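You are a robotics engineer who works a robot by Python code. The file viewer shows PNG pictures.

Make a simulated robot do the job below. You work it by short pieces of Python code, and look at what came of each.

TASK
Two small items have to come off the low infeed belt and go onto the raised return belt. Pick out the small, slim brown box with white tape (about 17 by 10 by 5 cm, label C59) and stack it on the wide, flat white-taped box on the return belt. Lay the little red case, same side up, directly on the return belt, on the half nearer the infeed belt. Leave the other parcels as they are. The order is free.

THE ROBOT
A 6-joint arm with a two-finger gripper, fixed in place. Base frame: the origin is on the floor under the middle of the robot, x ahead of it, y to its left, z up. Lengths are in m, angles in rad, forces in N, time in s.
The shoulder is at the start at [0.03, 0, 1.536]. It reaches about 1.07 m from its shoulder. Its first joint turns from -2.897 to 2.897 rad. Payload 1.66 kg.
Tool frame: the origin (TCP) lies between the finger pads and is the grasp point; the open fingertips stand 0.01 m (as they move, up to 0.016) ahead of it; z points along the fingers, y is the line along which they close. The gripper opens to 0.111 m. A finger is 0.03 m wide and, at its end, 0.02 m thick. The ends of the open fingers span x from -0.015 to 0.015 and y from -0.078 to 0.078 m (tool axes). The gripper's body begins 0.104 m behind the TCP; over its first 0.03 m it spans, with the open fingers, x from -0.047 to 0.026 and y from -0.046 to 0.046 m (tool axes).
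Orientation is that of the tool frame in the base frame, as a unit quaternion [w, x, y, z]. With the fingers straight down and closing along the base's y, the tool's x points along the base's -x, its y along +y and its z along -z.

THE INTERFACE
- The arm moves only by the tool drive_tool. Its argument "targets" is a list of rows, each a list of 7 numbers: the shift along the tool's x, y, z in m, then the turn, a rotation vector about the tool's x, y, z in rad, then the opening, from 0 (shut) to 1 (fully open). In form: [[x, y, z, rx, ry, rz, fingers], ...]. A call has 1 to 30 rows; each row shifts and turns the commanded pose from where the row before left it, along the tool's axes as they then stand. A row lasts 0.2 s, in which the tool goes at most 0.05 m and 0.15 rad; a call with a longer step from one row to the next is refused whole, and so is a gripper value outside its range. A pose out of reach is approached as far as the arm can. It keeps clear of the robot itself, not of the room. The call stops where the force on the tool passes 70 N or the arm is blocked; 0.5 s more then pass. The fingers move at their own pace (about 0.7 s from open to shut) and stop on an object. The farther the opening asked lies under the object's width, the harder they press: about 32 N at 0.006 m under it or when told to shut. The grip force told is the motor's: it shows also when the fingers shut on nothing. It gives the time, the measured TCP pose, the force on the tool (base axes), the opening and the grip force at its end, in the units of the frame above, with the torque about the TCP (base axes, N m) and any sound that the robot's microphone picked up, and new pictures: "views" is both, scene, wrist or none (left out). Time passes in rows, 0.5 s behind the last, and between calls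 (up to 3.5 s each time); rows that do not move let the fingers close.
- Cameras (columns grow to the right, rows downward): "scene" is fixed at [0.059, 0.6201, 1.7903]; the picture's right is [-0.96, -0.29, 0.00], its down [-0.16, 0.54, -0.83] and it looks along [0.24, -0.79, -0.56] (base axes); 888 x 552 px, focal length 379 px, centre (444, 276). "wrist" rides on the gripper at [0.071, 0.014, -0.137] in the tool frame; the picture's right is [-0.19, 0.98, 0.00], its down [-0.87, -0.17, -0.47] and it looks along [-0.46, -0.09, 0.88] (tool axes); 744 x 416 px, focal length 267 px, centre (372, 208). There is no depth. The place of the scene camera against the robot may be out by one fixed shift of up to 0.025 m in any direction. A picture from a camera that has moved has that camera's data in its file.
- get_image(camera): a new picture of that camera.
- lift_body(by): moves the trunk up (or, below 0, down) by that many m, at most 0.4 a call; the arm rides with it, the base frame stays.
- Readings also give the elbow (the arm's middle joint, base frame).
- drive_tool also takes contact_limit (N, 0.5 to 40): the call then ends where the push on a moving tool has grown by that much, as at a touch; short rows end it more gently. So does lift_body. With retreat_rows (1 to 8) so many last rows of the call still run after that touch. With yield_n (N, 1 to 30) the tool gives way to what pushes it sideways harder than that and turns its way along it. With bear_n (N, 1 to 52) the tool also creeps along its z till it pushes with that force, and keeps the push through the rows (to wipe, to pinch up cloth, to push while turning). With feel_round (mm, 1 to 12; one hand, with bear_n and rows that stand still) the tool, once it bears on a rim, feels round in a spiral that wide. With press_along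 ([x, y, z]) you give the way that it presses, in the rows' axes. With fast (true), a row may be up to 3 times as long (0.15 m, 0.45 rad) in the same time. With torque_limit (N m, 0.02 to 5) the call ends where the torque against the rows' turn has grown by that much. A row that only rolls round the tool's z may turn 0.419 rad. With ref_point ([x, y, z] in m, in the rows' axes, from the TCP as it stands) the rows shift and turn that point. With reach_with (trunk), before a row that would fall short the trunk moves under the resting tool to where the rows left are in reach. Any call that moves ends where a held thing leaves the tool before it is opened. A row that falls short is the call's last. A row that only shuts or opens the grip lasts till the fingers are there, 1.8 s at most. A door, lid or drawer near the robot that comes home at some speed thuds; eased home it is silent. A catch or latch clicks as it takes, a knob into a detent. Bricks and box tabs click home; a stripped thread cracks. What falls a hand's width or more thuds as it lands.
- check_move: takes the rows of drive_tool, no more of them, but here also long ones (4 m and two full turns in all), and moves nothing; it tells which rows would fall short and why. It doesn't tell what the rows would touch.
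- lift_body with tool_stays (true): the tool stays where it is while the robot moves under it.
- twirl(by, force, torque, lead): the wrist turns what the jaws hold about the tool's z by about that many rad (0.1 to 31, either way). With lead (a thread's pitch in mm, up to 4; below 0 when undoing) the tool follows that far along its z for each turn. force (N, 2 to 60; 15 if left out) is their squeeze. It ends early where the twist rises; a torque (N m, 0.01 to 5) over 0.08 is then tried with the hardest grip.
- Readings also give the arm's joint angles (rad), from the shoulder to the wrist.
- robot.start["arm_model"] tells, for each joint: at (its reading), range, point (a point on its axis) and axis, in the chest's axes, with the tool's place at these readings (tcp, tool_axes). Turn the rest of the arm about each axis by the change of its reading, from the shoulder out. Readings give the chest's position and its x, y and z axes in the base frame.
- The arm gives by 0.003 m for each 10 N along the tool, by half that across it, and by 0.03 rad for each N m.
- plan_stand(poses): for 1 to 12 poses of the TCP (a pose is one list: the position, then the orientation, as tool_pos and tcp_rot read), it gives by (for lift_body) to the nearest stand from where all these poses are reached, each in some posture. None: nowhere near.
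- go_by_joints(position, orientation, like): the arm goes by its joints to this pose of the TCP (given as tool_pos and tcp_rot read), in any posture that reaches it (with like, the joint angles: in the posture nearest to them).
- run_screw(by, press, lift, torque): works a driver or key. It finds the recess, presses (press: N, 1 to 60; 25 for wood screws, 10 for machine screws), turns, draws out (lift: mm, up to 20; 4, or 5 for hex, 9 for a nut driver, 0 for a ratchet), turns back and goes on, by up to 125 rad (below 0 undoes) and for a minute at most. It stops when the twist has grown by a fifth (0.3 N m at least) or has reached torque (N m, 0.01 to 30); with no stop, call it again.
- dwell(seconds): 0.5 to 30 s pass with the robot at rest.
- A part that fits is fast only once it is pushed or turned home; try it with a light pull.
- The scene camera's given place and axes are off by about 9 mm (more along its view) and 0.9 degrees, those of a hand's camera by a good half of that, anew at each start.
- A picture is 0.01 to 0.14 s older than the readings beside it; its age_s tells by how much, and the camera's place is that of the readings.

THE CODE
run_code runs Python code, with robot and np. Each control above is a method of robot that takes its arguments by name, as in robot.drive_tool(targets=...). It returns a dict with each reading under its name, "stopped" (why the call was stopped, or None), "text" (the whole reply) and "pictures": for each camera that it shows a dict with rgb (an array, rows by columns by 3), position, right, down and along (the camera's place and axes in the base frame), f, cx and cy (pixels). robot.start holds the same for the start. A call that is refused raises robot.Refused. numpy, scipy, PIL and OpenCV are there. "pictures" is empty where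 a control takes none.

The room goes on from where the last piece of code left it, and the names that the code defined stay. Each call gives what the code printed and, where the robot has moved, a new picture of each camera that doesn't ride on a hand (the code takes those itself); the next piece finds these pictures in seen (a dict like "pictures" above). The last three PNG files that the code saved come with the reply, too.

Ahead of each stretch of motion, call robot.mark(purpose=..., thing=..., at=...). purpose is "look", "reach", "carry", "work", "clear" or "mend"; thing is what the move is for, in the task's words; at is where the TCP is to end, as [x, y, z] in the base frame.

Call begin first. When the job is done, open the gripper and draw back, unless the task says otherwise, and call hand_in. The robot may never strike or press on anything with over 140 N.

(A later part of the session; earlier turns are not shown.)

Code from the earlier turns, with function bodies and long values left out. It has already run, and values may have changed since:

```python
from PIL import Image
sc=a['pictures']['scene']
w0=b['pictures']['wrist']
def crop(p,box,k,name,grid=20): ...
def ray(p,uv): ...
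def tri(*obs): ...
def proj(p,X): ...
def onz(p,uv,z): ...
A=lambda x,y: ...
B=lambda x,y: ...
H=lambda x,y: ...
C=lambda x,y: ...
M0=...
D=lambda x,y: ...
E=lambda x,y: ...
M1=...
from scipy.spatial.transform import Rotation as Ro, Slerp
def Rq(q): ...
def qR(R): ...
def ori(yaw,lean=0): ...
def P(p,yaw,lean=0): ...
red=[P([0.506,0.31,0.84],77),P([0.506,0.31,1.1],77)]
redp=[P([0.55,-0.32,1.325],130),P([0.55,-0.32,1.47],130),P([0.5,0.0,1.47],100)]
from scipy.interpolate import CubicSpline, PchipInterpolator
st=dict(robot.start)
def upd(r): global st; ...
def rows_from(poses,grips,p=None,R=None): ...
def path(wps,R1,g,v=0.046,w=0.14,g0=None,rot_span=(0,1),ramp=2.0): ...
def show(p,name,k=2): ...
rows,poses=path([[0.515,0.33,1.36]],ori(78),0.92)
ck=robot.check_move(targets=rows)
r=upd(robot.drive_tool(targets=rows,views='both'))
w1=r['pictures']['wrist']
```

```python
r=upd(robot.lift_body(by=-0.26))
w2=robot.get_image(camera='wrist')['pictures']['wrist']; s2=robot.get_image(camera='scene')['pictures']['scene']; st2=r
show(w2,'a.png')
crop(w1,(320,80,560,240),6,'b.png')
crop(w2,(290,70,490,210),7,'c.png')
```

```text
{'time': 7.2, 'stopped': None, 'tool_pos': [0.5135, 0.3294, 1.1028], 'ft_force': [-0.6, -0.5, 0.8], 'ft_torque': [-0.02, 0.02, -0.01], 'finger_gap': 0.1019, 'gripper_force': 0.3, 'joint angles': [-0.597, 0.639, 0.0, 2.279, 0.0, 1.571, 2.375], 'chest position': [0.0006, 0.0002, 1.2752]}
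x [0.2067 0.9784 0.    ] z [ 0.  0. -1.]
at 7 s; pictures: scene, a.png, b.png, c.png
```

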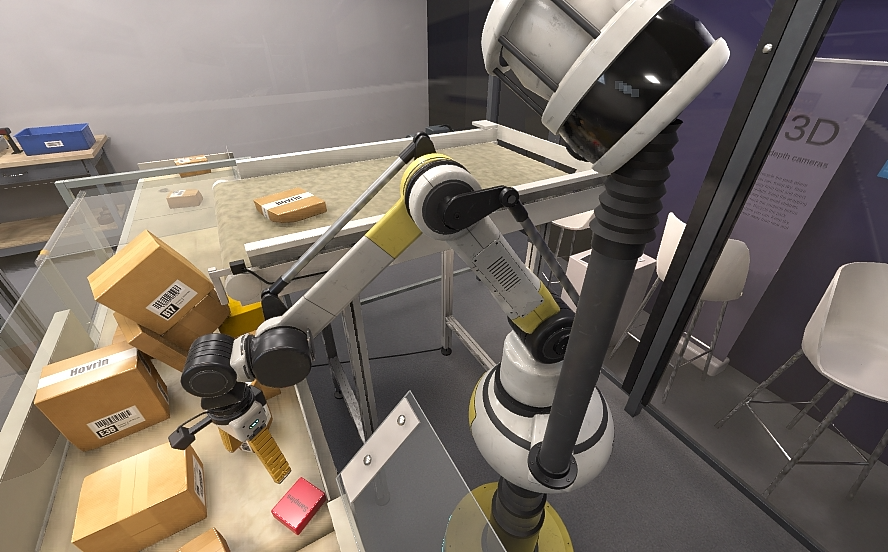

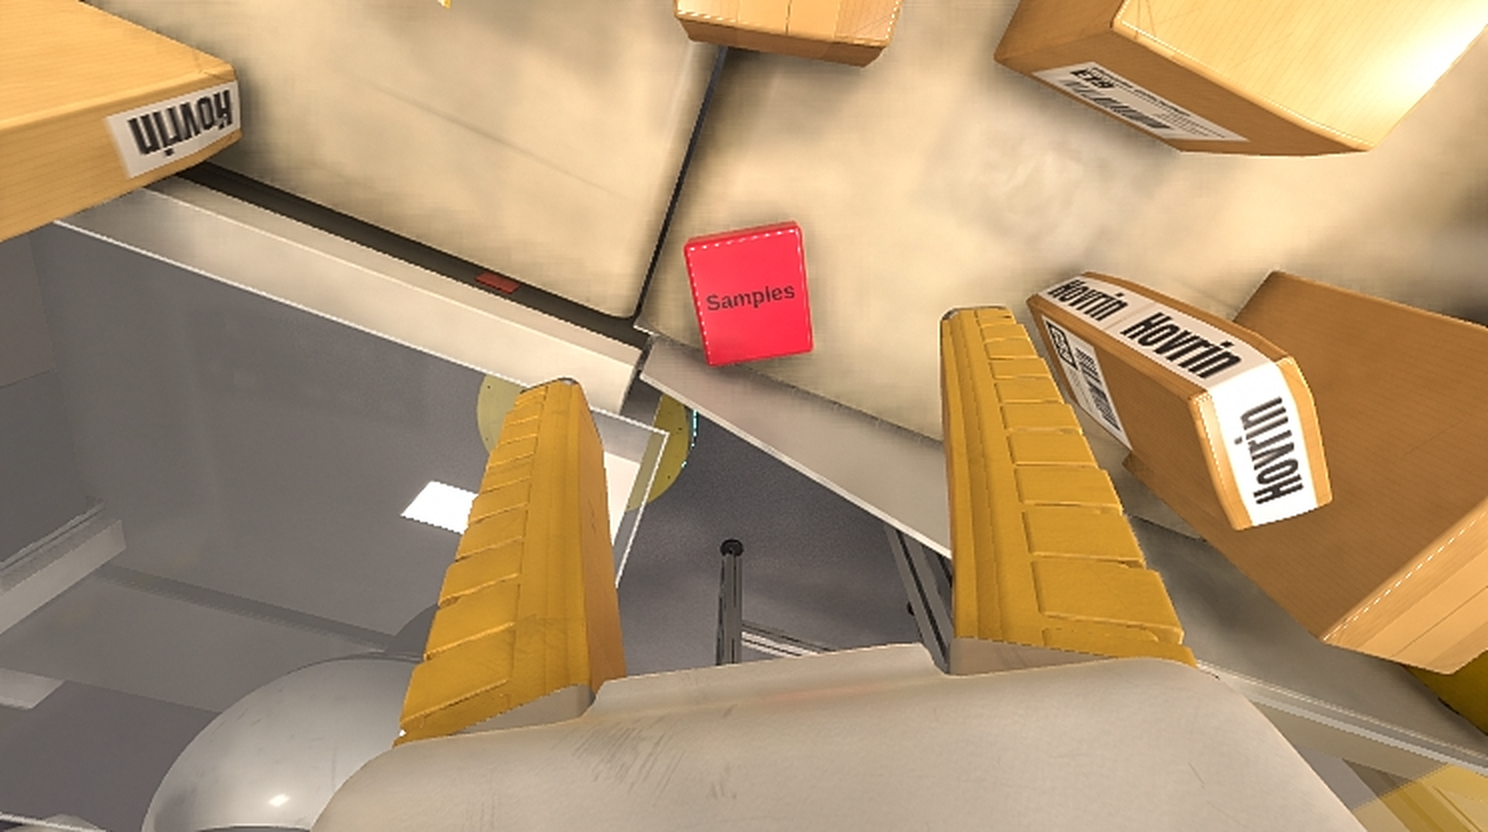

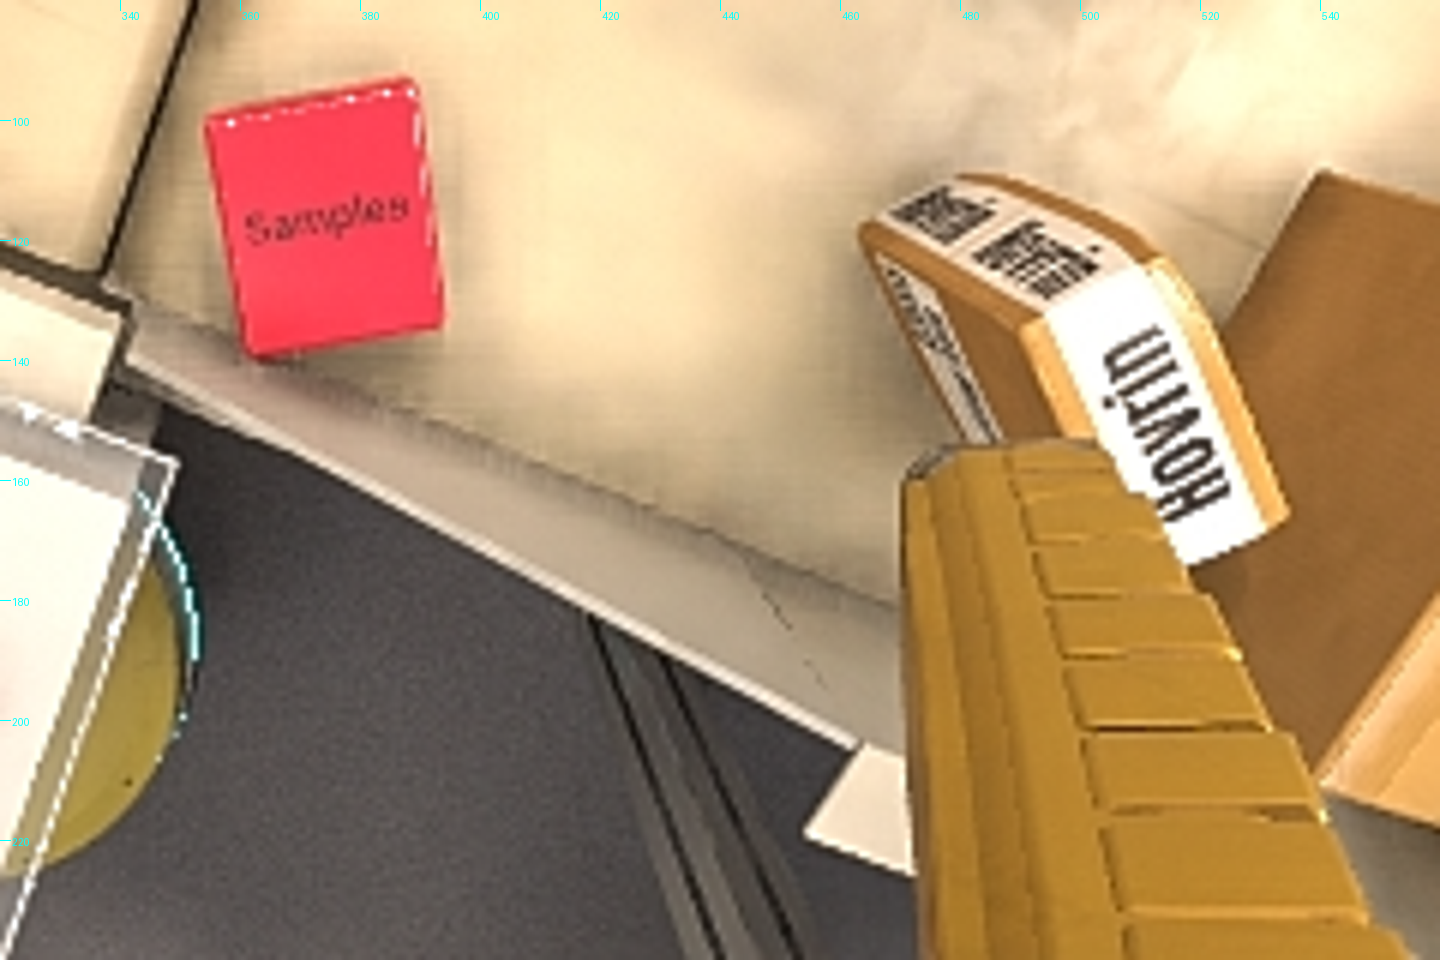

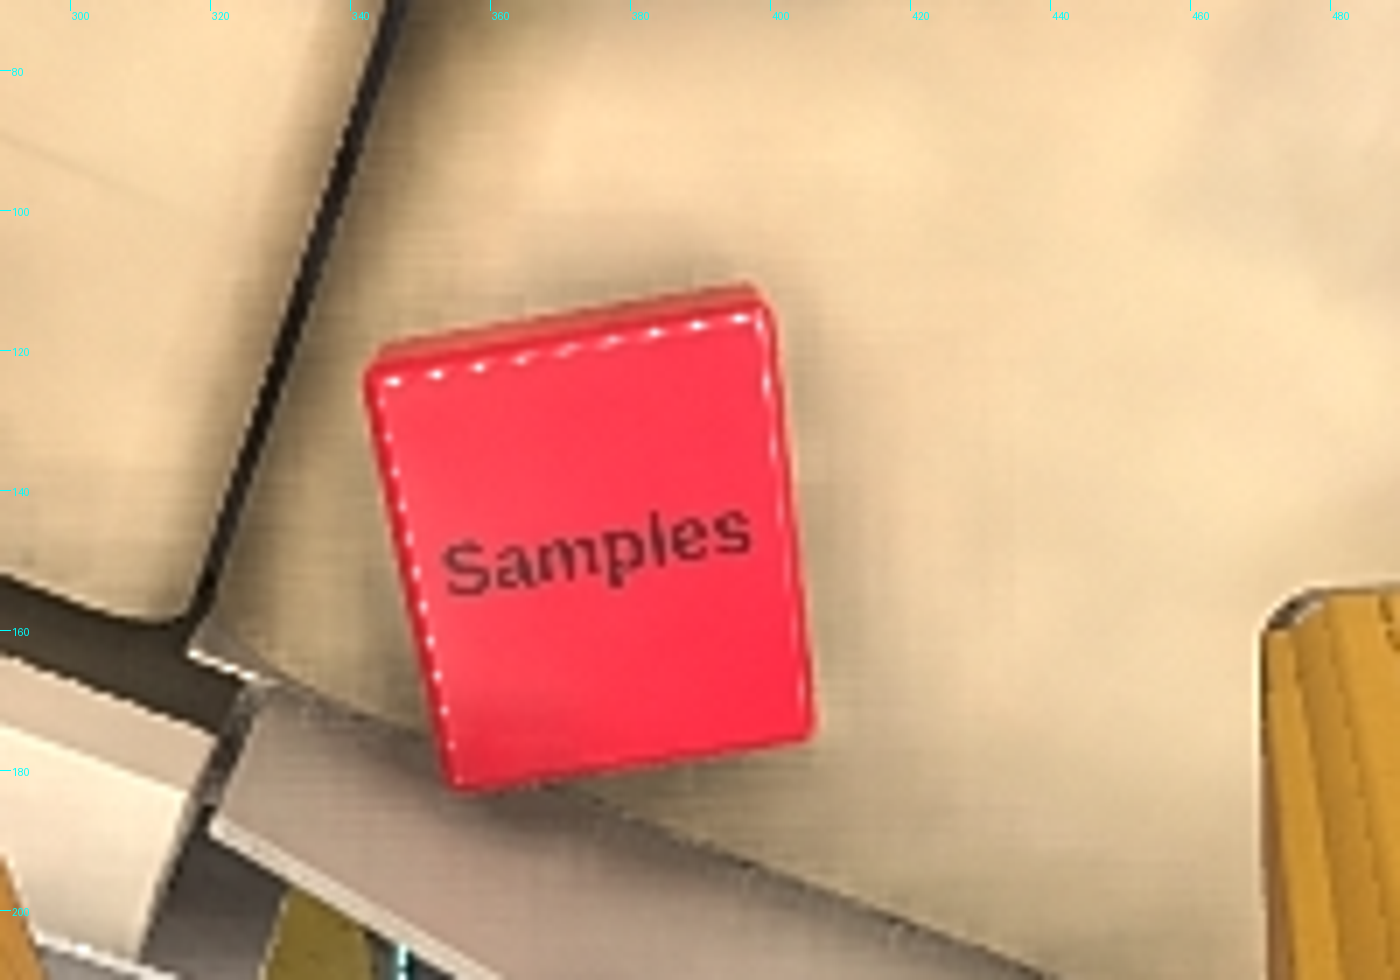

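```python
crop(w2,(480,0,744,340),4,'a.png')
crop(sc,(150,430,400,552),6,'b.png')
crop(w0,(370,90,520,260),7,'c.png')
```

```text
at 7 s; pictures: a.png, b.png, c.png
```

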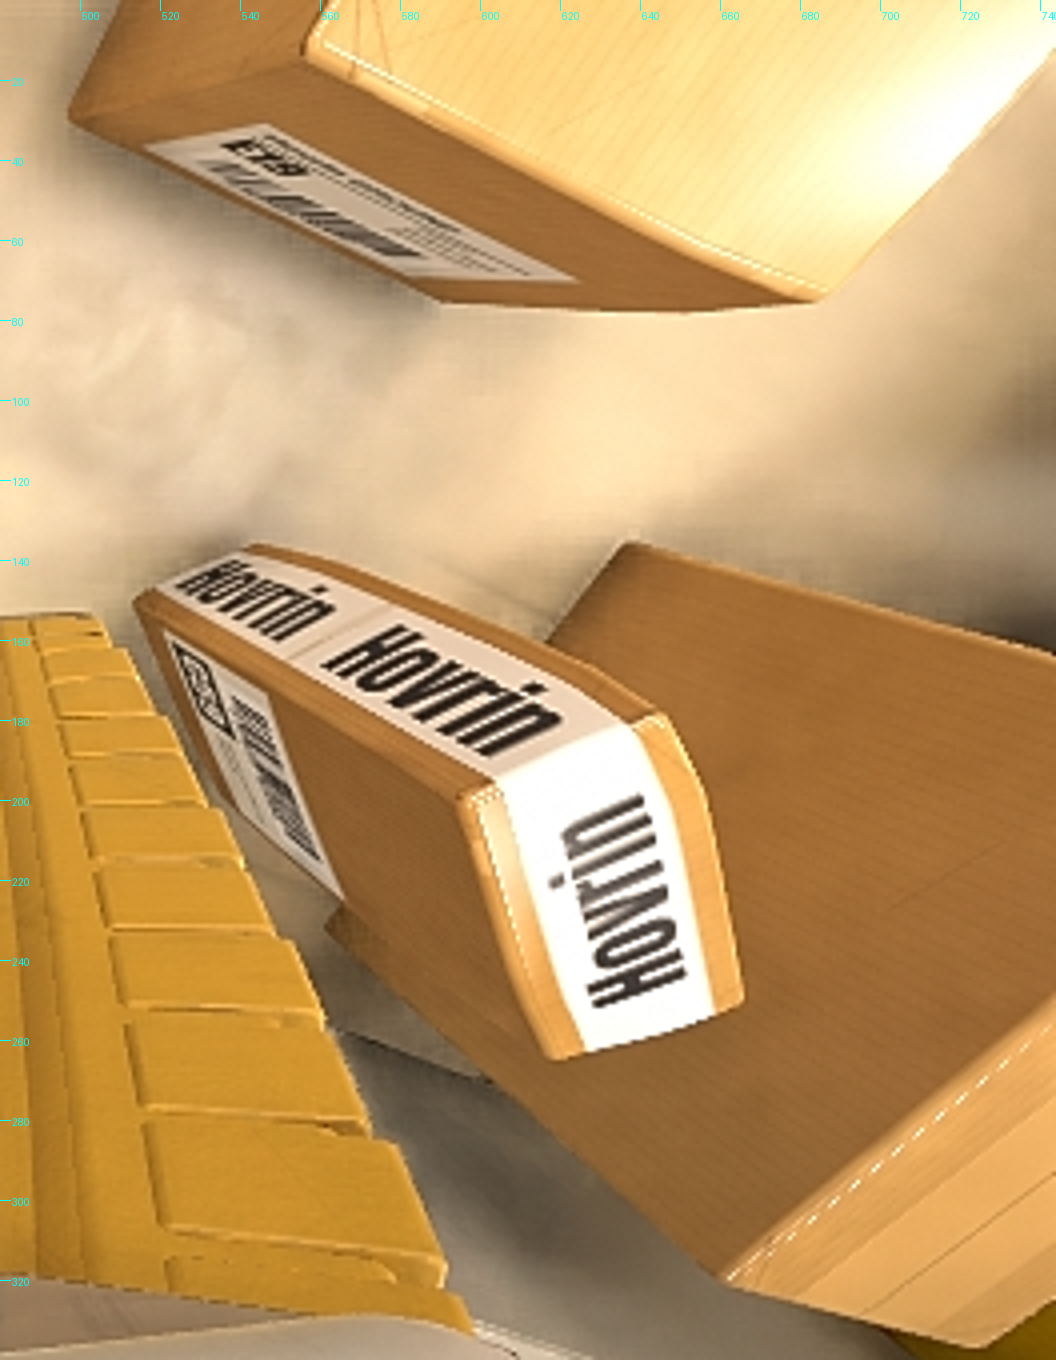

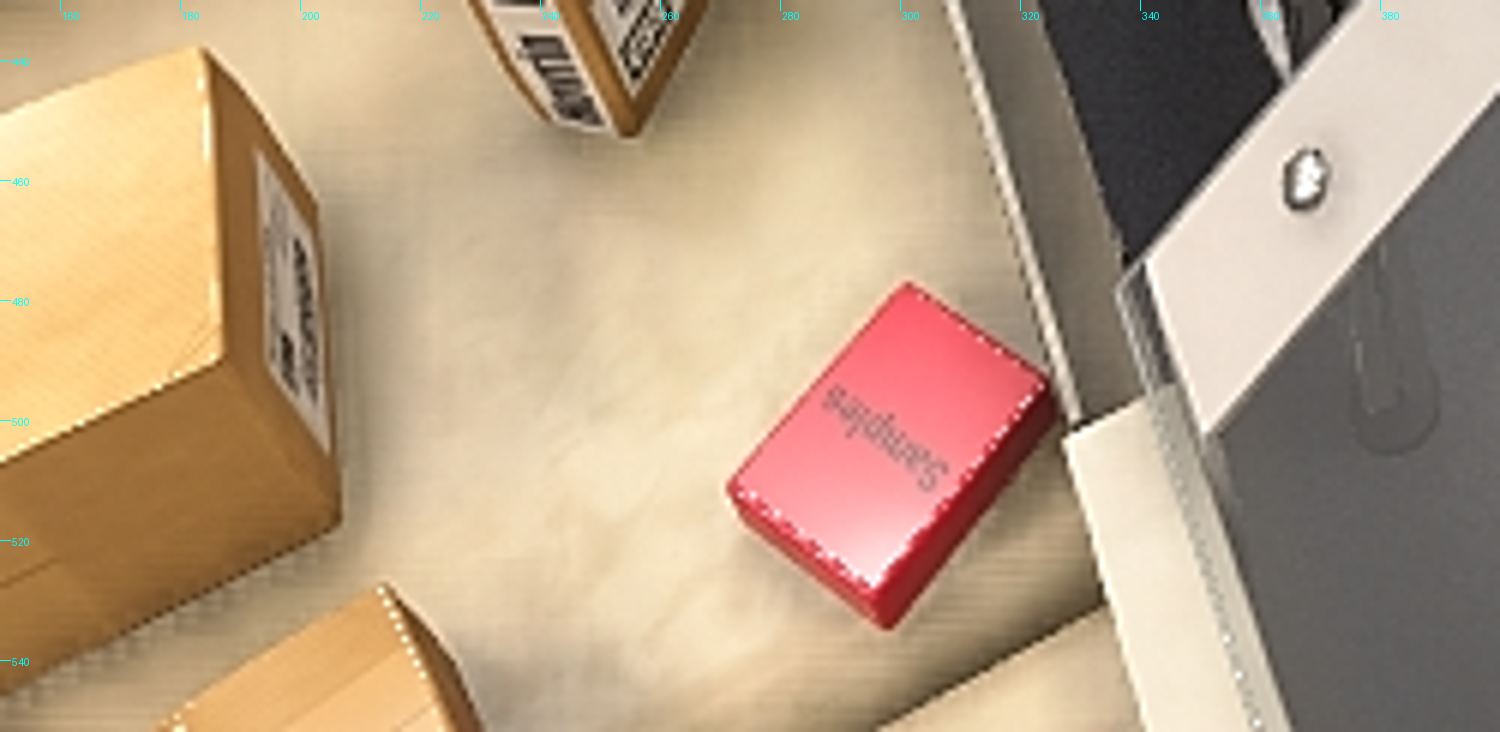

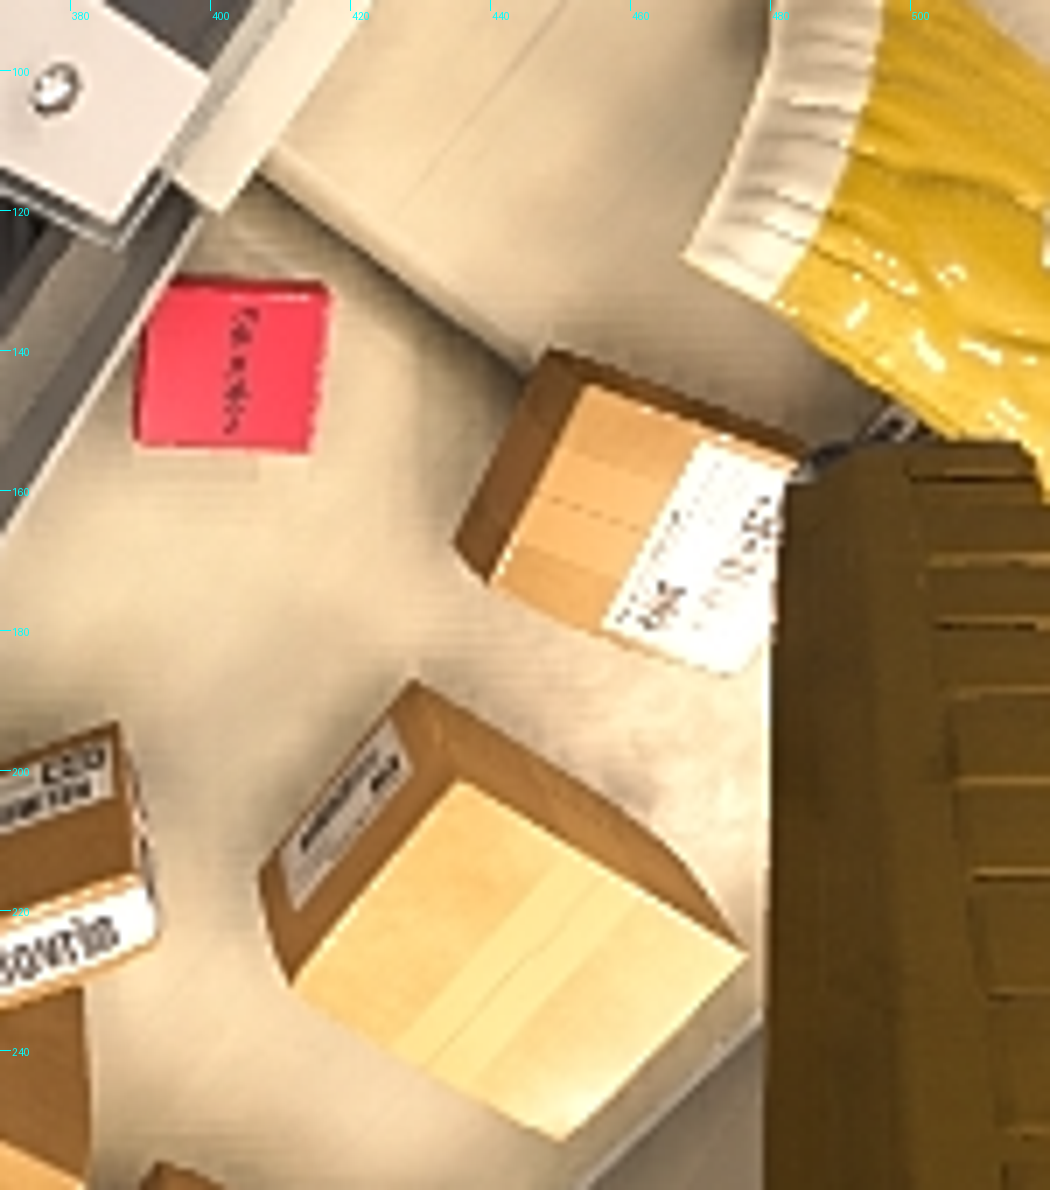

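```python
from scipy.optimize import least_squares
F1=lambda x,y:(320+x/6,80+y/6); G2=lambda x,y:(290+x/7,70+y/7); K2=lambda x,y:(480+x/4,y/4); S2=lambda x,y:(150+x/6,430+y/6); B2=lambda x,y:(370+x/7,90+y/7)
cams={'s':sc,'w0':w0,'w1':w1,'w2':w2}
O={k:{'s':u,'w0':v} for k,(u,v) in {**M0,**M1}.items() if k not in('foot2',)}
def add(k,**kw): O.setdefault(k,{}).update(kw)
add('top L+y',w1=F1(1022,325),w2=K2(462,795));add('top L-y',w2=K2(552,1062));add('top F+y',w1=F1(1162,255),w2=K2(665,712));add('top F-y',w1=F1(1290,517),w2=K2(746,1000))
add('bot L+y',w1=F1(857,228),w2=K2(133,602))
add('bot F+y',s=A(368,785),w1=F1(962,173),w2=K2(250,543))
add('red +x-y',w1=F1(446,327),w2=G2(818,740));add('red+x+y',w1=F1(419,84),w2=G2(773,305));add('red-x+y',w1=F1(205,120),w2=G2(364,372))
add('red-x-y',s=A(868,1042),w1=F1(247,362),w2=G2(448,797))
add('redbot-x+y',s=A(708,1291),w2=G2(378,348))
add('rail1',w1=F1(866,742));add('rail2',w1=F1(805,832));add('rail3',w1=F1(122,322),w2=G2(192,795))
add('screw2',w1=H(626,384));add('glasscorner2',s=S2(1116,287),w0=B2(118,248),w1=F1(178,462),w2=H(668,433))
add('nb top1',w1=H(1081,424),w2=K2(720,1282));add('nb top2',w1=H(1158,446),w2=K2(985,1348));add('nb bot',w2=K2(325,930));add('nb top3',w1=H(1196,251))
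add('nb bot2',s=A(218,610),w1=F1(1320,168),w2=K2(628,540))
add('big top',w1=H(1069,139),w2=K2(825,300));add('big top2',w1=H(926,77),w2=K2(303,55));add('big bot',w1=H(893,87),w2=K2(68,118))
add('big bot2',s=S2(318,208),w0=B2(258,878),w2=K2(442,303))
add('small top',s=S2(383,583),w0=B2(490,585),w1=H(822,85),w2=H(890,45))
add('bracket',w1=H(1418,628));add('br bot',w1=H(1245,503))
add('wall low',w1=F1(127,358),w2=G2(212,825))
def corr(p,d,k1=0):
    R=np.c_[p['right'],p['down'],p['along']];R2=R@Ro.from_rotvec(d[3:6]).as_matrix()
    q=dict(p);q.update(position=np.array(p['position'])+R@d[:3],right=R2[:,0],down=R2[:,1],along=R2[:,2]);return q
def ba(verbose=True):
    global cc,X,dS,dW
    keys=[k for k in O if len(O[k])>1]
    x0=np.r_[np.zeros(12),np.concatenate([tri(*[(cams[c],uv) for c,uv in O[k].items()])[0] for k in keys])]
    def res(x):
        cc={c:corr(p,x[:6] if c=='s' else x[6:12]) for c,p in cams.items()}
        r=[x[:3]/0.012,x[3:6]/0.011,x[6:9]/0.0035,x[9:12]/0.006]
        for i,k in enumerate(keys):
            for c,uv in O[k].items(): r.append((proj(cc[c],x[12+3*i:15+3*i])-uv)/0.5)
        return np.concatenate(r)
    s=least_squares(res,x0,loss='soft_l1',f_scale=2);x=s.x;dS,dW=x[:6],x[6:12]
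    cc={c:corr(p,dS if c=='s' else dW) for c,p in cams.items()};X={k:x[12+3*i:15+3*i] for i,k in enumerate(keys)}
    sd=np.sqrt(np.diag(np.linalg.inv(s.jac.T@s.jac)))
    print('scene',dS,'wrist',dW,'sd',sd[:12])
    for i,k in enumerate(keys):
        p=X[k]
        if verbose is True or any(k.startswith(v) for v in verbose): print(f'{k:14s}',p,'s,t',np.array([p[0]+p[1],p[0]-p[1]])/2**.5,[round(float(np.linalg.norm(proj(cc[c],p)-uv)),1) for c,uv in O[k].items()],round(sd[14+3*i],4))
ba()
```

```text
scene [-0.0134  0.0082  0.0099  0.0093  0.0171  0.0066] wrist [-0.0047  0.0012 -0.0005 -0.0047  0.001  -0.0032] sd [0.0036 0.0044 0.0028 0.0029 0.0048 0.0035 0.0014 0.0017 0.003  0.001  0.0027 0.0048]
top L+y        [0.6903 0.21   1.0146] s,t [0.6366 0.3396] [0.9, 0.3, 0.5, 0.1] 0.0038
top L-y        [0.712  0.1123 1.0139] s,t [0.5829 0.4241] [0.4, 0.2, 0.2] 0.0038
top F+y        [0.7318 0.2158 1.016 ] s,t [0.6701 0.3649] [0.5, 0.7, 0.2, 0.3] 0.0037
top F-y        [0.7565 0.118  1.016 ] s,t [0.6184 0.4515] [1.4, 0.5, 0.2, 0.2] 0.0037
bot L+y        [0.6884 0.2104 0.8522] s,t [0.6355 0.338 ] [0.3, 0.3, 0.6, 0.6] 0.0048
bot L-y        [0.7136 0.1092 0.8484] s,t [0.5818 0.4274] [0.0, 0.0] 0.007
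red +x-y       [0.5295 0.2435 0.8763] s,t [0.5466 0.2022] [0.4, 0.6, 0.2, 0.3] 0.0043
red+x+y        [0.5506 0.3279 0.8724] s,t [0.6212 0.1574] [0.3, 0.7, 0.1, 0.3] 0.0044
red-x+y        [0.4746 0.3462 0.8756] s,t [0.5804 0.0908] [0.9, 0.3, 0.4, 0.4] 0.0042
rail1          [0.6123 0.0965 1.0248] s,t [0.5012 0.3647] [0.2, 0.2, 0.1] 0.0043
rail2          [0.5848 0.0728 1.029 ] s,t [0.465  0.3621] [0.2, 0.4, 0.3] 0.0043
rail3          [0.42   0.2962 0.919 ] s,t [0.5064 0.0875] [0.1, 0.3, 2.5, 0.6] 0.0039
screw1         [0.2852 0.176  1.0965] s,t [0.3262 0.0772] [0.2, 0.2] 0.0048
screw2         [0.343  0.2343 1.0195] s,t [0.4082 0.0768] [0.4, 0.6, 0.4] 0.004
glasscorner    [0.2879 0.1157 1.1168] s,t [0.2854 0.1218] [0.0, 0.0] 0.0049
nb top1        [0.7454 0.0256 1.031 ] s,t [0.5452 0.509 ] [0.5, 1.0, 1.7, 0.4] 0.0037
nb top2        [ 0.8175 -0.033   1.0335] s,t [0.5547 0.6014] [0.8, 0.1, 0.5, 0.4] 0.0036
nb top3        [0.8639 0.1555 1.0217] s,t [0.7208 0.5009] [0.3, 0.2, 0.2] 0.0051
nb bot         [0.7424 0.0292 0.8521] s,t [0.5456 0.5044] [0.6, 0.5, 0.2] 0.0046
big top        [0.7972 0.2772 0.9711] s,t [0.7597 0.3677] [0.8, 0.1, 0.1, 0.2] 0.0039
big top2       [0.6932 0.3704 0.9696] s,t [0.7521 0.2282] [0.5, 0.8, 0.4, 0.4] 0.0043
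big bot        [0.6942 0.3704 0.8489] s,t [0.7528 0.229 ] [0.4, 0.5, 0.2, 0.3] 0.0049
sensor         [0.706  0.0567 1.3241] s,t [0.5393 0.4591] [0.0, 0.0] 0.0044
foot           [ 0.5198 -1.0647  0.0367] s,t [-0.3853  1.1204] [0.7, 0.5] 0.036
flat top nr    [ 0.6871 -0.2899  1.3429] s,t [0.2809 0.6909] [0.2, 0.1] 0.006
flat bot nr    [ 0.6872 -0.2903  1.3131] s,t [0.2807 0.6912] [0.2, 0.2] 0.0062
bracket        [0.7471 0.0861 1.3283] s,t [0.5891 0.4674] [0.5, 0.0, 0.1] 0.0036
sensortop      [0.7075 0.0545 1.3337] s,t [0.5388 0.4617] [0.1, 0.1] 0.0044
rail end out   [0.6701 0.0568 1.371 ] s,t [0.514  0.4336] [0.5, 0.5] 0.0043
rail end in    [0.6943 0.0318 1.3709] s,t [0.5135 0.4684] [0.1, 0.1] 0.0043
cable bend     [0.6617 0.029  1.2694] s,t [0.4884 0.4473] [0.8, 0.9] 0.0048
br bot         [0.7414 0.0919 1.2378] s,t [0.5892 0.4592] [0.9, 0.8, 0.4] 0.0039
bot F+y        [0.7324 0.2139 0.8475] s,t [0.6691 0.3666] [0.1, 0.2, 0.2] 0.0055
red-x-y        [0.4537 0.2622 0.878 ] s,t [0.5062 0.1354] [0.8, 0.5, 0.2] 0.0043
redbot-x+y     [0.4752 0.3467 0.8512] s,t [0.5811 0.0909] [0.1, 0.1] 0.0043
glasscorner2   [0.4229 0.2497 0.9346] s,t [0.4756 0.1225] [0.4, 0.2, 0.1, 0.3] 0.0038
nb bot2        [0.8601 0.1612 0.8467] s,t [0.7222 0.4942] [0.6, 0.5, 0.1] 0.005
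big bot2       [0.7985 0.2716 0.8486] s,t [0.7567 0.3726] [0.4, 1.1, 0.3] 0.0069
small top      [0.6187 0.4007 0.9207] s,t [0.7208 0.1542] [0.3, 0.4, 1.1, 0.5] 0.0044
wall low       [0.4186 0.2876 0.9153] s,t [0.4993 0.0926] [0.1, 0.0] 0.0071
at 7 s; pictures: none, as the robot has not moved
```

```python
ST=lambda p:np.r_[np.array([p[0]+p[1],p[0]-p[1]])/2**.5,p[2]]
for z in (0.83,0.85,0.87,0.89):
    print(z,[ST(onz(cc['w2'],G2(*uv),z))[:2] for uv in [(382,0),(195,595),(402,0),(215,600)]],[ST(onz(cc['s'],S2(*uv),z))[:2] for uv in [(1108,603),(878,732)]])
rows,_=path([[0.504,0.302,0.93]],ori(76),0.89,v=0.04)
r=upd(robot.drive_tool(targets=rows))
w3=robot.get_image(camera='wrist')['pictures']['wrist'];cams['w3']=w3
show(w3,'a.png');crop(w3,(240,100,520,290),5,'b.png')
```

```text
0.83 [array([0.639 , 0.0692]), array([0.5102, 0.07  ]), array([0.6405, 0.0728]), array([0.5108, 0.0745])] [array([0.5097, 0.0711]), array([0.5933, 0.0703])]
0.85 [array([0.64  , 0.0708]), array([0.5175, 0.0715]), array([0.6415, 0.0742]), array([0.5181, 0.0758])] [array([0.5093, 0.0615]), array([0.5911, 0.0607])]
0.87 [array([0.6411, 0.0724]), array([0.5248, 0.073 ]), array([0.6425, 0.0756]), array([0.5254, 0.0771])] [array([0.5089, 0.0518]), array([0.589, 0.051])]
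0.89 [array([0.6422, 0.074 ]), array([0.5321, 0.0746]), array([0.6434, 0.077 ]), array([0.5327, 0.0785])] [array([0.5085, 0.0421]), array([0.5868, 0.0414])]
{'time': 8.9, 'stopped': None, 'tool_pos': [0.5056, 0.3019, 0.9289], 'ft_force': [-0.3, 0.3, 0.3], 'ft_torque': [-0.03, 0.02, -0.03], 'finger_gap': 0.0989, 'gripper_force': 0.6, 'joint angles': [-0.567, 0.97, 0.0, 2.679, -0.003, 1.571, 2.384], 'chest position': [0.0006, 0.0003, 1.2751]}
x [ 0.2429  0.97   -0.0025] z [ 0.0025 -0.0032 -1.    ]
at 9 s; pictures: scene, a.png, b.png
```

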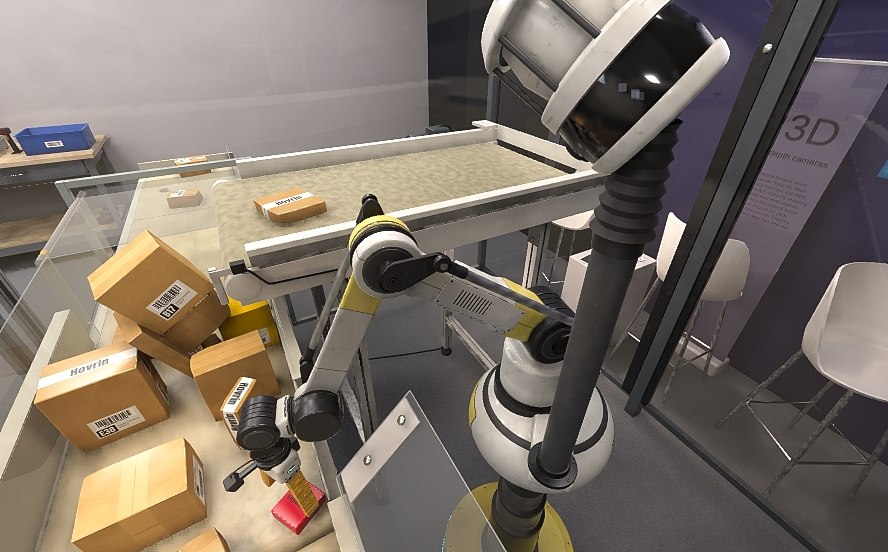

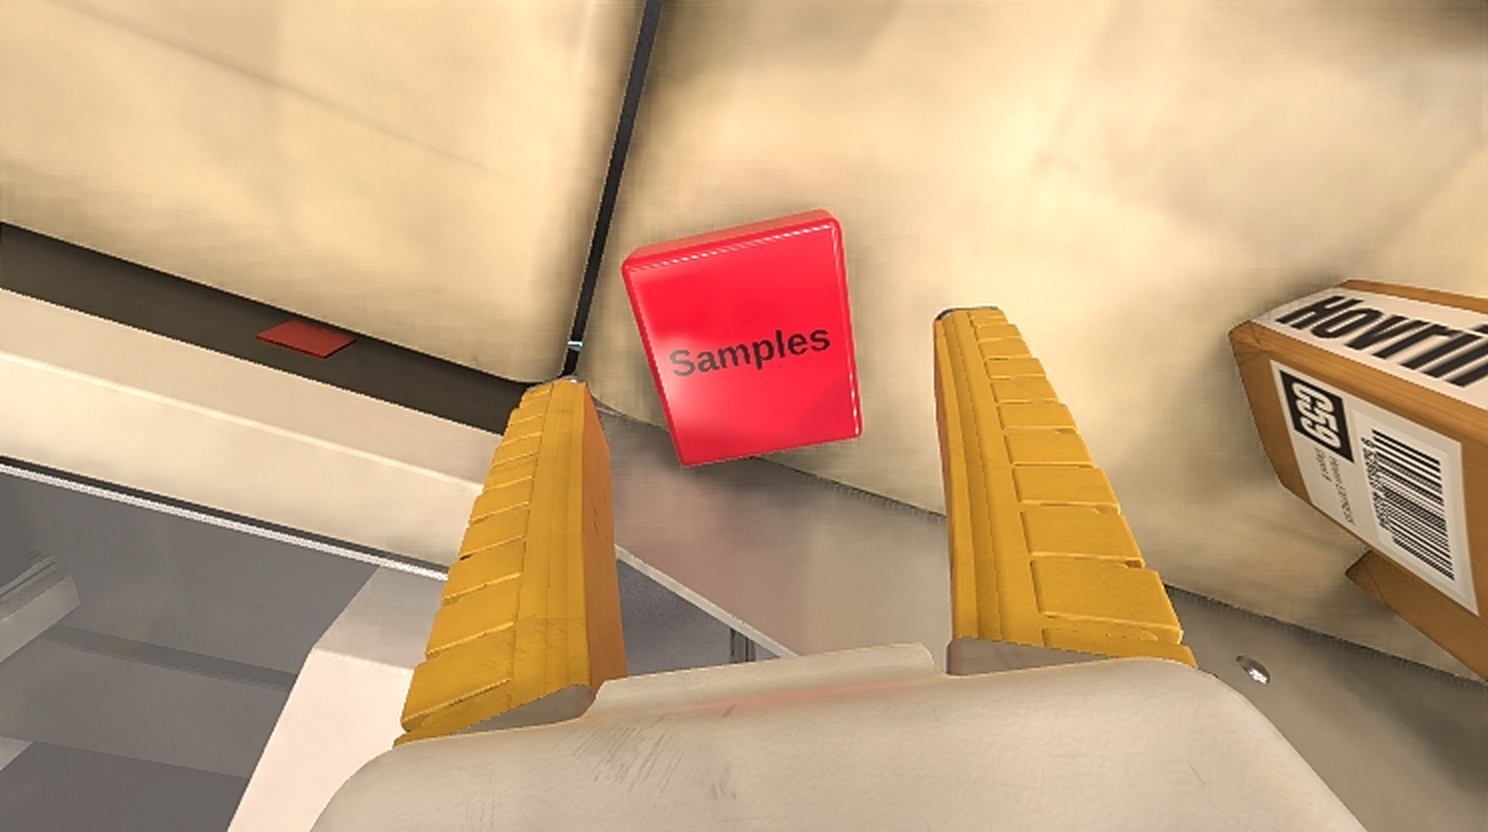

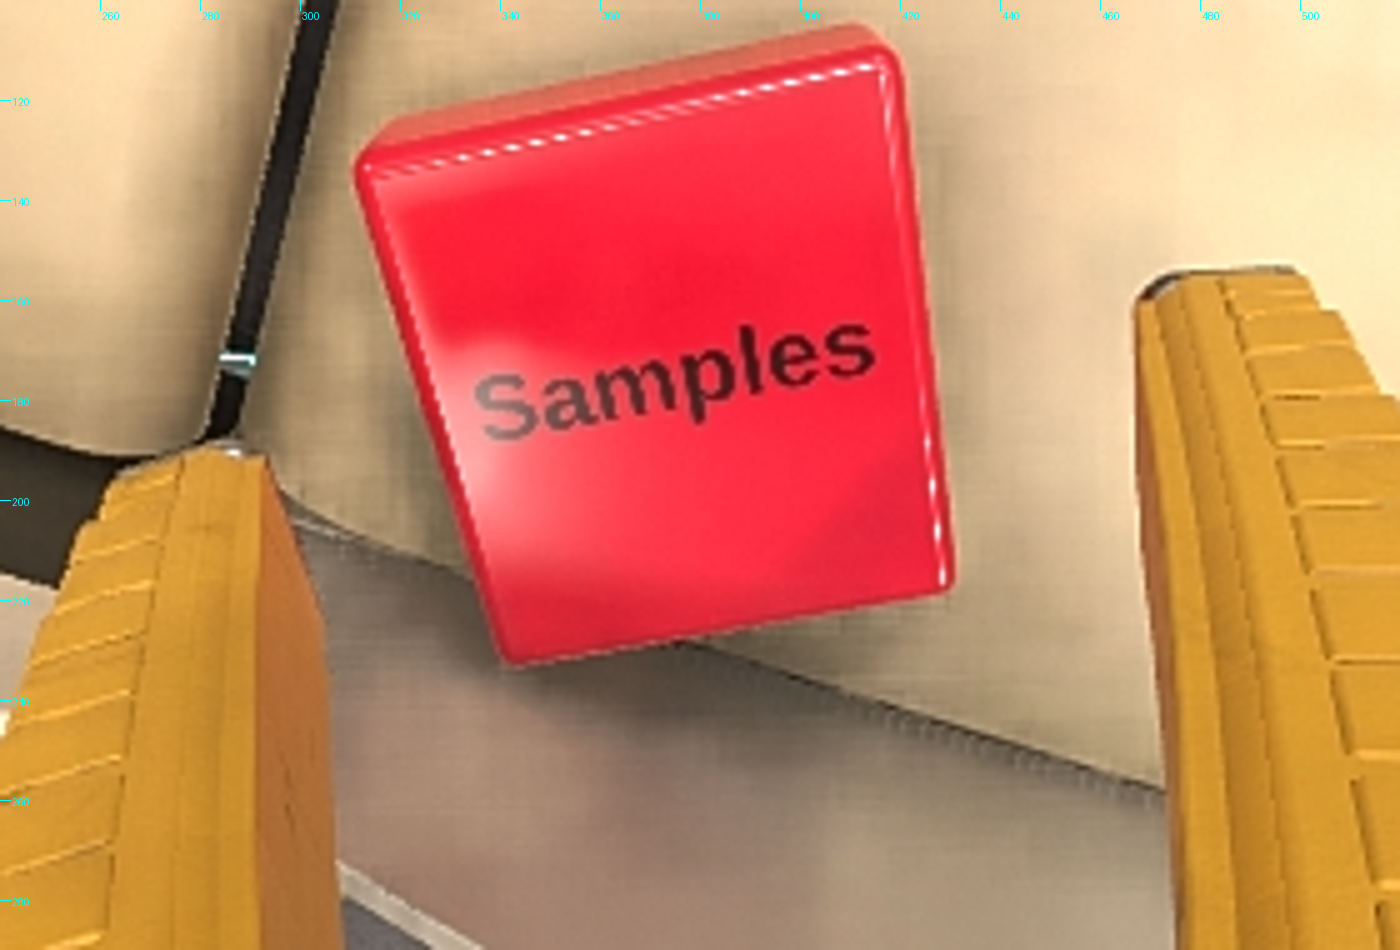

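```python
G3=lambda x,y:(240+x/5,100+y/5)
add('red +x-y',w3=G3(957,591));add('red+x+y',w3=G3(902,43));add('red-x+y',w3=G3(350,163));add('red-x-y',w3=G3(503,670));add('redbot-x+y',w3=G3(385,119))
add('bot L+y',w3=H(1227,331));add('bot F+y',w3=H(1346,279));add('bot L-y',w3=H(1280,484));add('nb bot',w3=H(1344,573))
ba(('red','top','bot','flat'))
Rt=Rq(st['tcp_rot']);pt=np.array(st['tool_pos'])
T=lambda p:Rt.inv().apply(p-pt)
for k in X:
    if k.startswith('red'): print(k,T(X[k]))
def on_tool_x(p,uv,x):
    o,d=ray(p,uv);o=T(o);d=Rt.inv().apply(d);return o+d*(x-o[0])/d[0]
for cam in (w3,cc['w3']):
    print([on_tool_x(cam,G3(*uv),0.014) for uv in [(265,455),(1137,300),(185,457),(1222,280),(108,482),(1310,277)]])
```

```text
scene [-0.0145  0.0062  0.0092  0.0069  0.0197  0.0063] wrist [-0.005   0.0029  0.0007 -0.0014  0.0004 -0.0027] sd [0.0033 0.0043 0.0028 0.0028 0.0045 0.0035 0.0011 0.0018 0.0031 0.0008 0.0023 0.0047]
top L+y        [0.689  0.2094 1.0144] s,t [0.6353 0.3391] [0.7, 0.2, 0.8, 0.1] 0.0038
top L-y        [0.7105 0.112  1.0135] s,t [0.5816 0.4232] [0.4, 0.2, 0.2] 0.0038
top F+y        [0.7306 0.2152 1.0157] s,t [0.6688 0.3644] [0.3, 0.8, 0.3, 0.1] 0.0038
top F-y        [0.7552 0.1175 1.0154] s,t [0.6171 0.4509] [1.3, 0.4, 0.4, 0.1] 0.0037
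bot L+y        [0.6897 0.2084 0.8455] s,t [0.635  0.3403] [0.6, 0.2, 0.6, 1.2, 0.2] 0.0038
bot L-y        [0.7123 0.1079 0.8445] s,t [0.58   0.4274] [0.5, 0.2, 0.2] 0.0039
red +x-y       [0.5291 0.2429 0.8733] s,t [0.5458 0.2024] [0.3, 0.6, 0.2, 0.7, 0.2] 0.0039
red+x+y        [0.5508 0.3281 0.8699] s,t [0.6215 0.1575] [0.4, 0.5, 0.3, 1.3, 0.6] 0.0044
red-x+y        [0.4739 0.3466 0.8741] s,t [0.5802 0.09  ] [1.1, 0.5, 0.2, 0.5, 0.7] 0.004
flat top nr    [ 0.6848 -0.2885  1.3429] s,t [0.2802 0.6882] [0.1, 0.1] 0.006
flat bot nr    [ 0.6851 -0.2892  1.3129] s,t [0.28  0.689] [0.5, 0.4] 0.0062
bot F+y        [0.7301 0.2157 0.8508] s,t [0.6688 0.3637] [0.7, 0.4, 0.8, 0.4] 0.0037
red-x-y        [0.4529 0.2616 0.8744] s,t [0.5053 0.1353] [0.8, 0.4, 0.9, 0.3] 0.0039
redbot-x+y     [0.4749 0.3475 0.8493] s,t [0.5815 0.0901] [0.4, 1.2, 0.7] 0.0041
red +x-y [-0.0514  0.037   0.0558]
red+x+y [0.0365 0.0373 0.0591]
red-x+y [ 0.0358 -0.0418  0.0546]
red-x-y [-0.0518 -0.0415  0.0545]
redbot-x+y [ 0.037  -0.0411  0.0794]
[array([ 0.014 , -0.0455,  0.0123]), array([0.014 , 0.0596, 0.011 ]), array([ 0.014 , -0.0573,  0.0166]), array([0.014 , 0.0697, 0.0124]), array([ 0.014 , -0.0661,  0.0128]), array([0.014 , 0.0779, 0.0084])]
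[array([ 0.014 , -0.0486,  0.0058]), array([0.014 , 0.0527, 0.0053]), array([ 0.014 , -0.0599,  0.0098]), array([0.014 , 0.0625, 0.0067]), array([ 0.014 , -0.0684,  0.0061]), array([0.014 , 0.0704, 0.003 ])]
at 9 s; pictures: none, as the robot has not moved
```

```python
tgt=pt+Rt.apply([-0.001,-0.003,0]);tgt[2]=0.865
robot.mark(purpose='reach',thing='little red case',at=[float(v) for v in tgt])
rows,_=path([tgt],ori(76),0.89,v=0.02,ramp=1)
r=upd(robot.drive_tool(targets=rows,contact_limit=6))
if r['stopped'] is None:
    r=upd(robot.drive_tool(targets=[[0,0,0,0,0,0,0.6]],views='wrist'))
    show(r['pictures']['wrist'],'a.png')
else: show(robot.get_image(camera='wrist')['pictures']['wrist'],'a.png')
print(r['text'])
```

```text
{'time': 11.8, 'stopped': None, 'tool_pos': [0.5033, 0.3004, 0.8631], 'ft_force': [-0.9, -0.5, -0.6], 'ft_torque': [0.01, -0.04, 0.01], 'finger_gap': 0.0989, 'gripper_force': 0.8, 'joint angles': [-0.565, 1.127, 0.0, 2.784, 0.005, 1.567, 2.381], 'chest position': [0.0006, 0.0003, 1.2751]}
x [0.2441 0.9697 0.004 ] z [-0.0009  0.0044 -1.    ]
{'time': 12.8, 'stopped': None, 'tool_pos': [0.5023, 0.2997, 0.8645], 'ft_force': [1.9, -1.8, 4.9], 'ft_torque': [-0.08, -0.15, -0.01], 'finger_gap': 0.0808, 'gripper_force': 29.9, 'joint angles': [-0.565, 1.124, 0.0, 2.784, 0.0, 1.566, 2.382], 'chest position': [0.0004, 0.0, 1.2751]}
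x [0.2456 0.9694 0.0047] z [ 0.0047  0.0037 -1.    ]
time: 12.8
tool_pos: [0.5023, 0.2997, 0.8645]
tcp_rot: [0.0, 0.789, 0.614, 0.003]
ft_force: [1.9, -1.8, 4.9]
mean force: [1.02, -0.38, 2.73]
ft_torque: [-0.08, -0.15, -0.01]
finger_gap: 0.0808
gripper_force: 29.9
joint angles: [-0.565, 1.124, 0.0, 2.784, 0.0, 1.566, 2.382]
elbow: [0.3149, 0.1825, 1.436]
joints allow a turn about the tool's z of: [0.524, -5.236]
trunk travel left (down, up): [-0.274, 0.316]
chest position: [0.0004, 0.0, 1.2751]
chest axes: [[1.0, 0.0, 0.0001], [0.0, 1.0, 0.0002], [-0.0001, -0.0002, 1.0]]
at 13 s; pictures: scene, a.png
```

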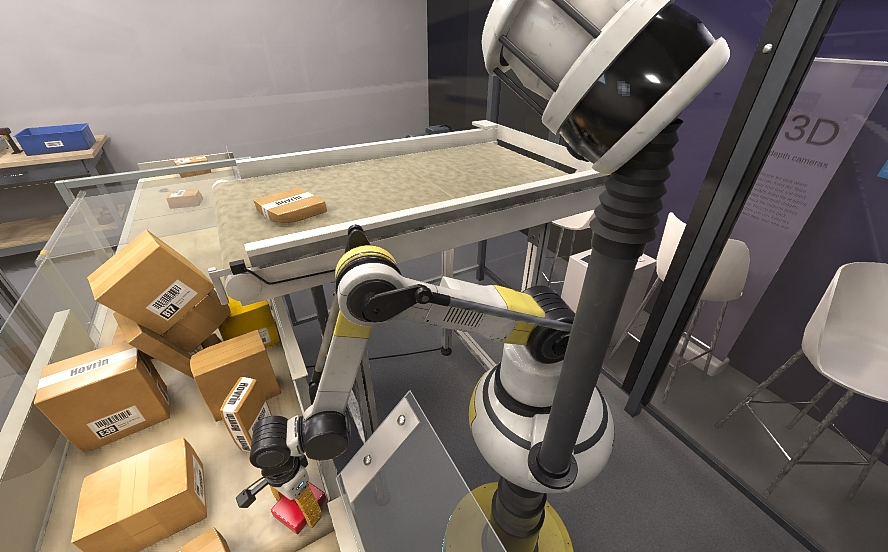

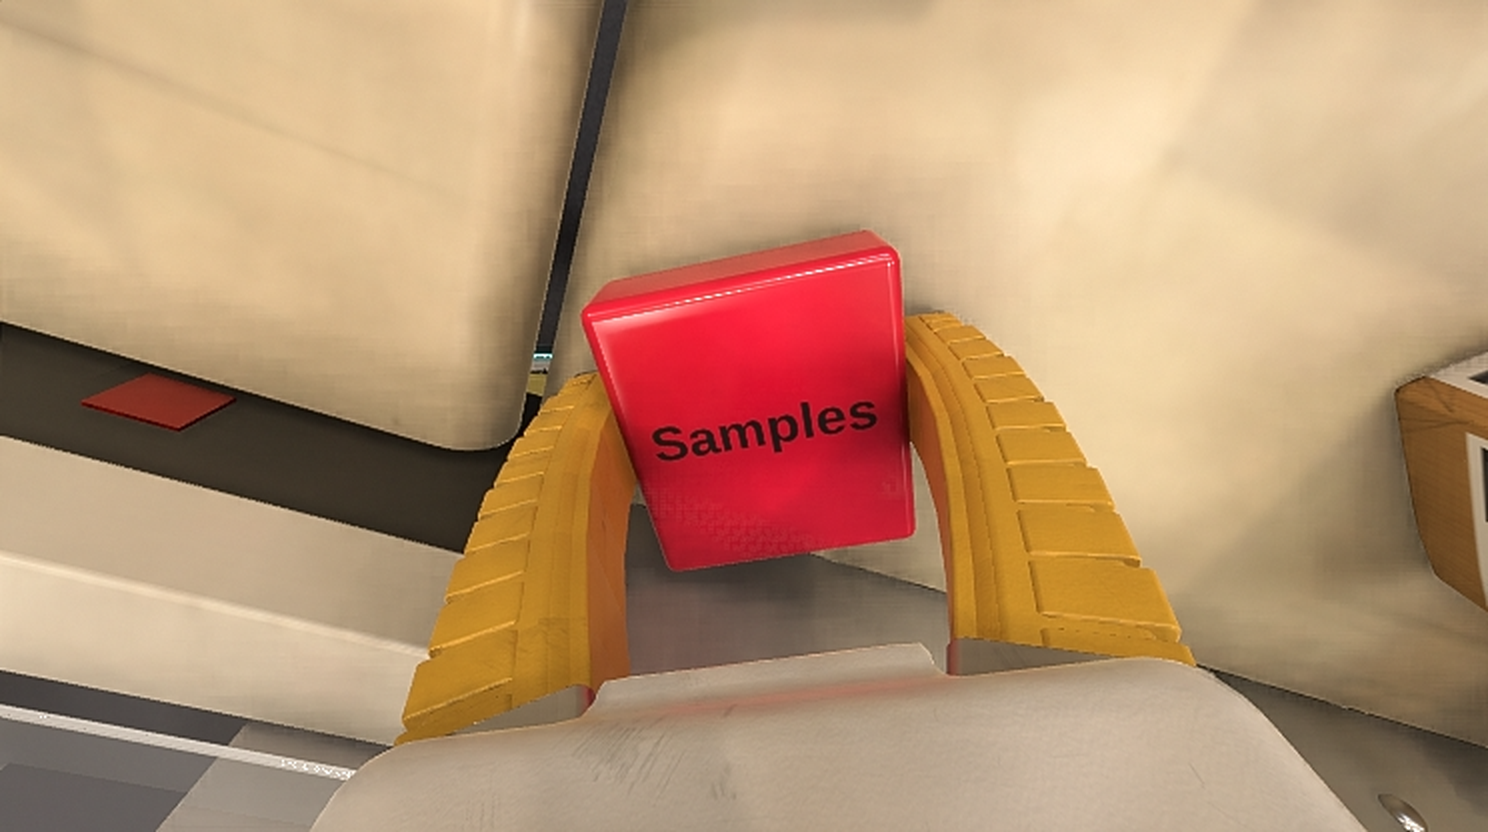

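```python
for z in (1.30,1.313):
    print(z,[ST(onz(cc['s'],uv,z))[:2] for uv in [(214,186),(222,260),(496,141),(568,174),(415,170),(452,196)]])
crop(s2,(240,170,340,235),12,'a.png')
wp=[[0.511,0.307,0.96],[0.52,0.255,1.24],[0.53,0.09,1.435],[0.54,-0.15,1.465],[0.55,-0.32,1.42]]
rows,poses=path(wp,ori(135),0.6,v=0.048,rot_span=(0.2,0.95))
print(len(rows));print(np.array([ST(p) for p,_ in poses]))
print(robot.check_move(targets=rows)['text'])
```

```text
1.3 [array([0.5617, 1.1153]), array([0.5712, 0.5552]), array([-0.6657,  1.1408]), array([-0.6227,  0.6155]), array([-0.1294,  0.9364]), array([-0.1213,  0.6381])]
1.313 [array([0.5597, 1.0746]), array([0.569 , 0.5297]), array([-0.6344,  1.0994]), array([-0.5925,  0.5883]), array([-0.1126,  0.9006]), array([-0.1047,  0.6103])]
24
[[0.5702 0.1429 0.8833]
 [0.5754 0.1432 0.921 ]
 [0.5787 0.1446 0.9684]
 [0.5783 0.1478 1.0158]
 [0.5752 0.153  1.063 ]
 [0.5702 0.1598 1.1098]
 [0.5635 0.1681 1.1562]
 [0.5555 0.1779 1.202 ]
 [0.5464 0.1894 1.2473]
 [0.5337 0.2045 1.2905]
 [0.5175 0.2231 1.3312]
 [0.4983 0.2446 1.369 ]
 [0.4759 0.2696 1.4027]
 [0.4495 0.2989 1.4289]
 [0.4188 0.3327 1.4421]
 [0.3871 0.3671 1.4509]
 [0.3551 0.4016 1.4575]
 [0.323  0.4364 1.4621]
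 [0.2908 0.4713 1.4647]
 [0.2589 0.5066 1.4637]
 [0.2277 0.5414 1.4554]
 [0.1976 0.5754 1.4413]
 [0.1742 0.602  1.4275]
 [0.1626 0.6152 1.42  ]]
every row is in reach
at 13 s; pictures: scene, a.png
```

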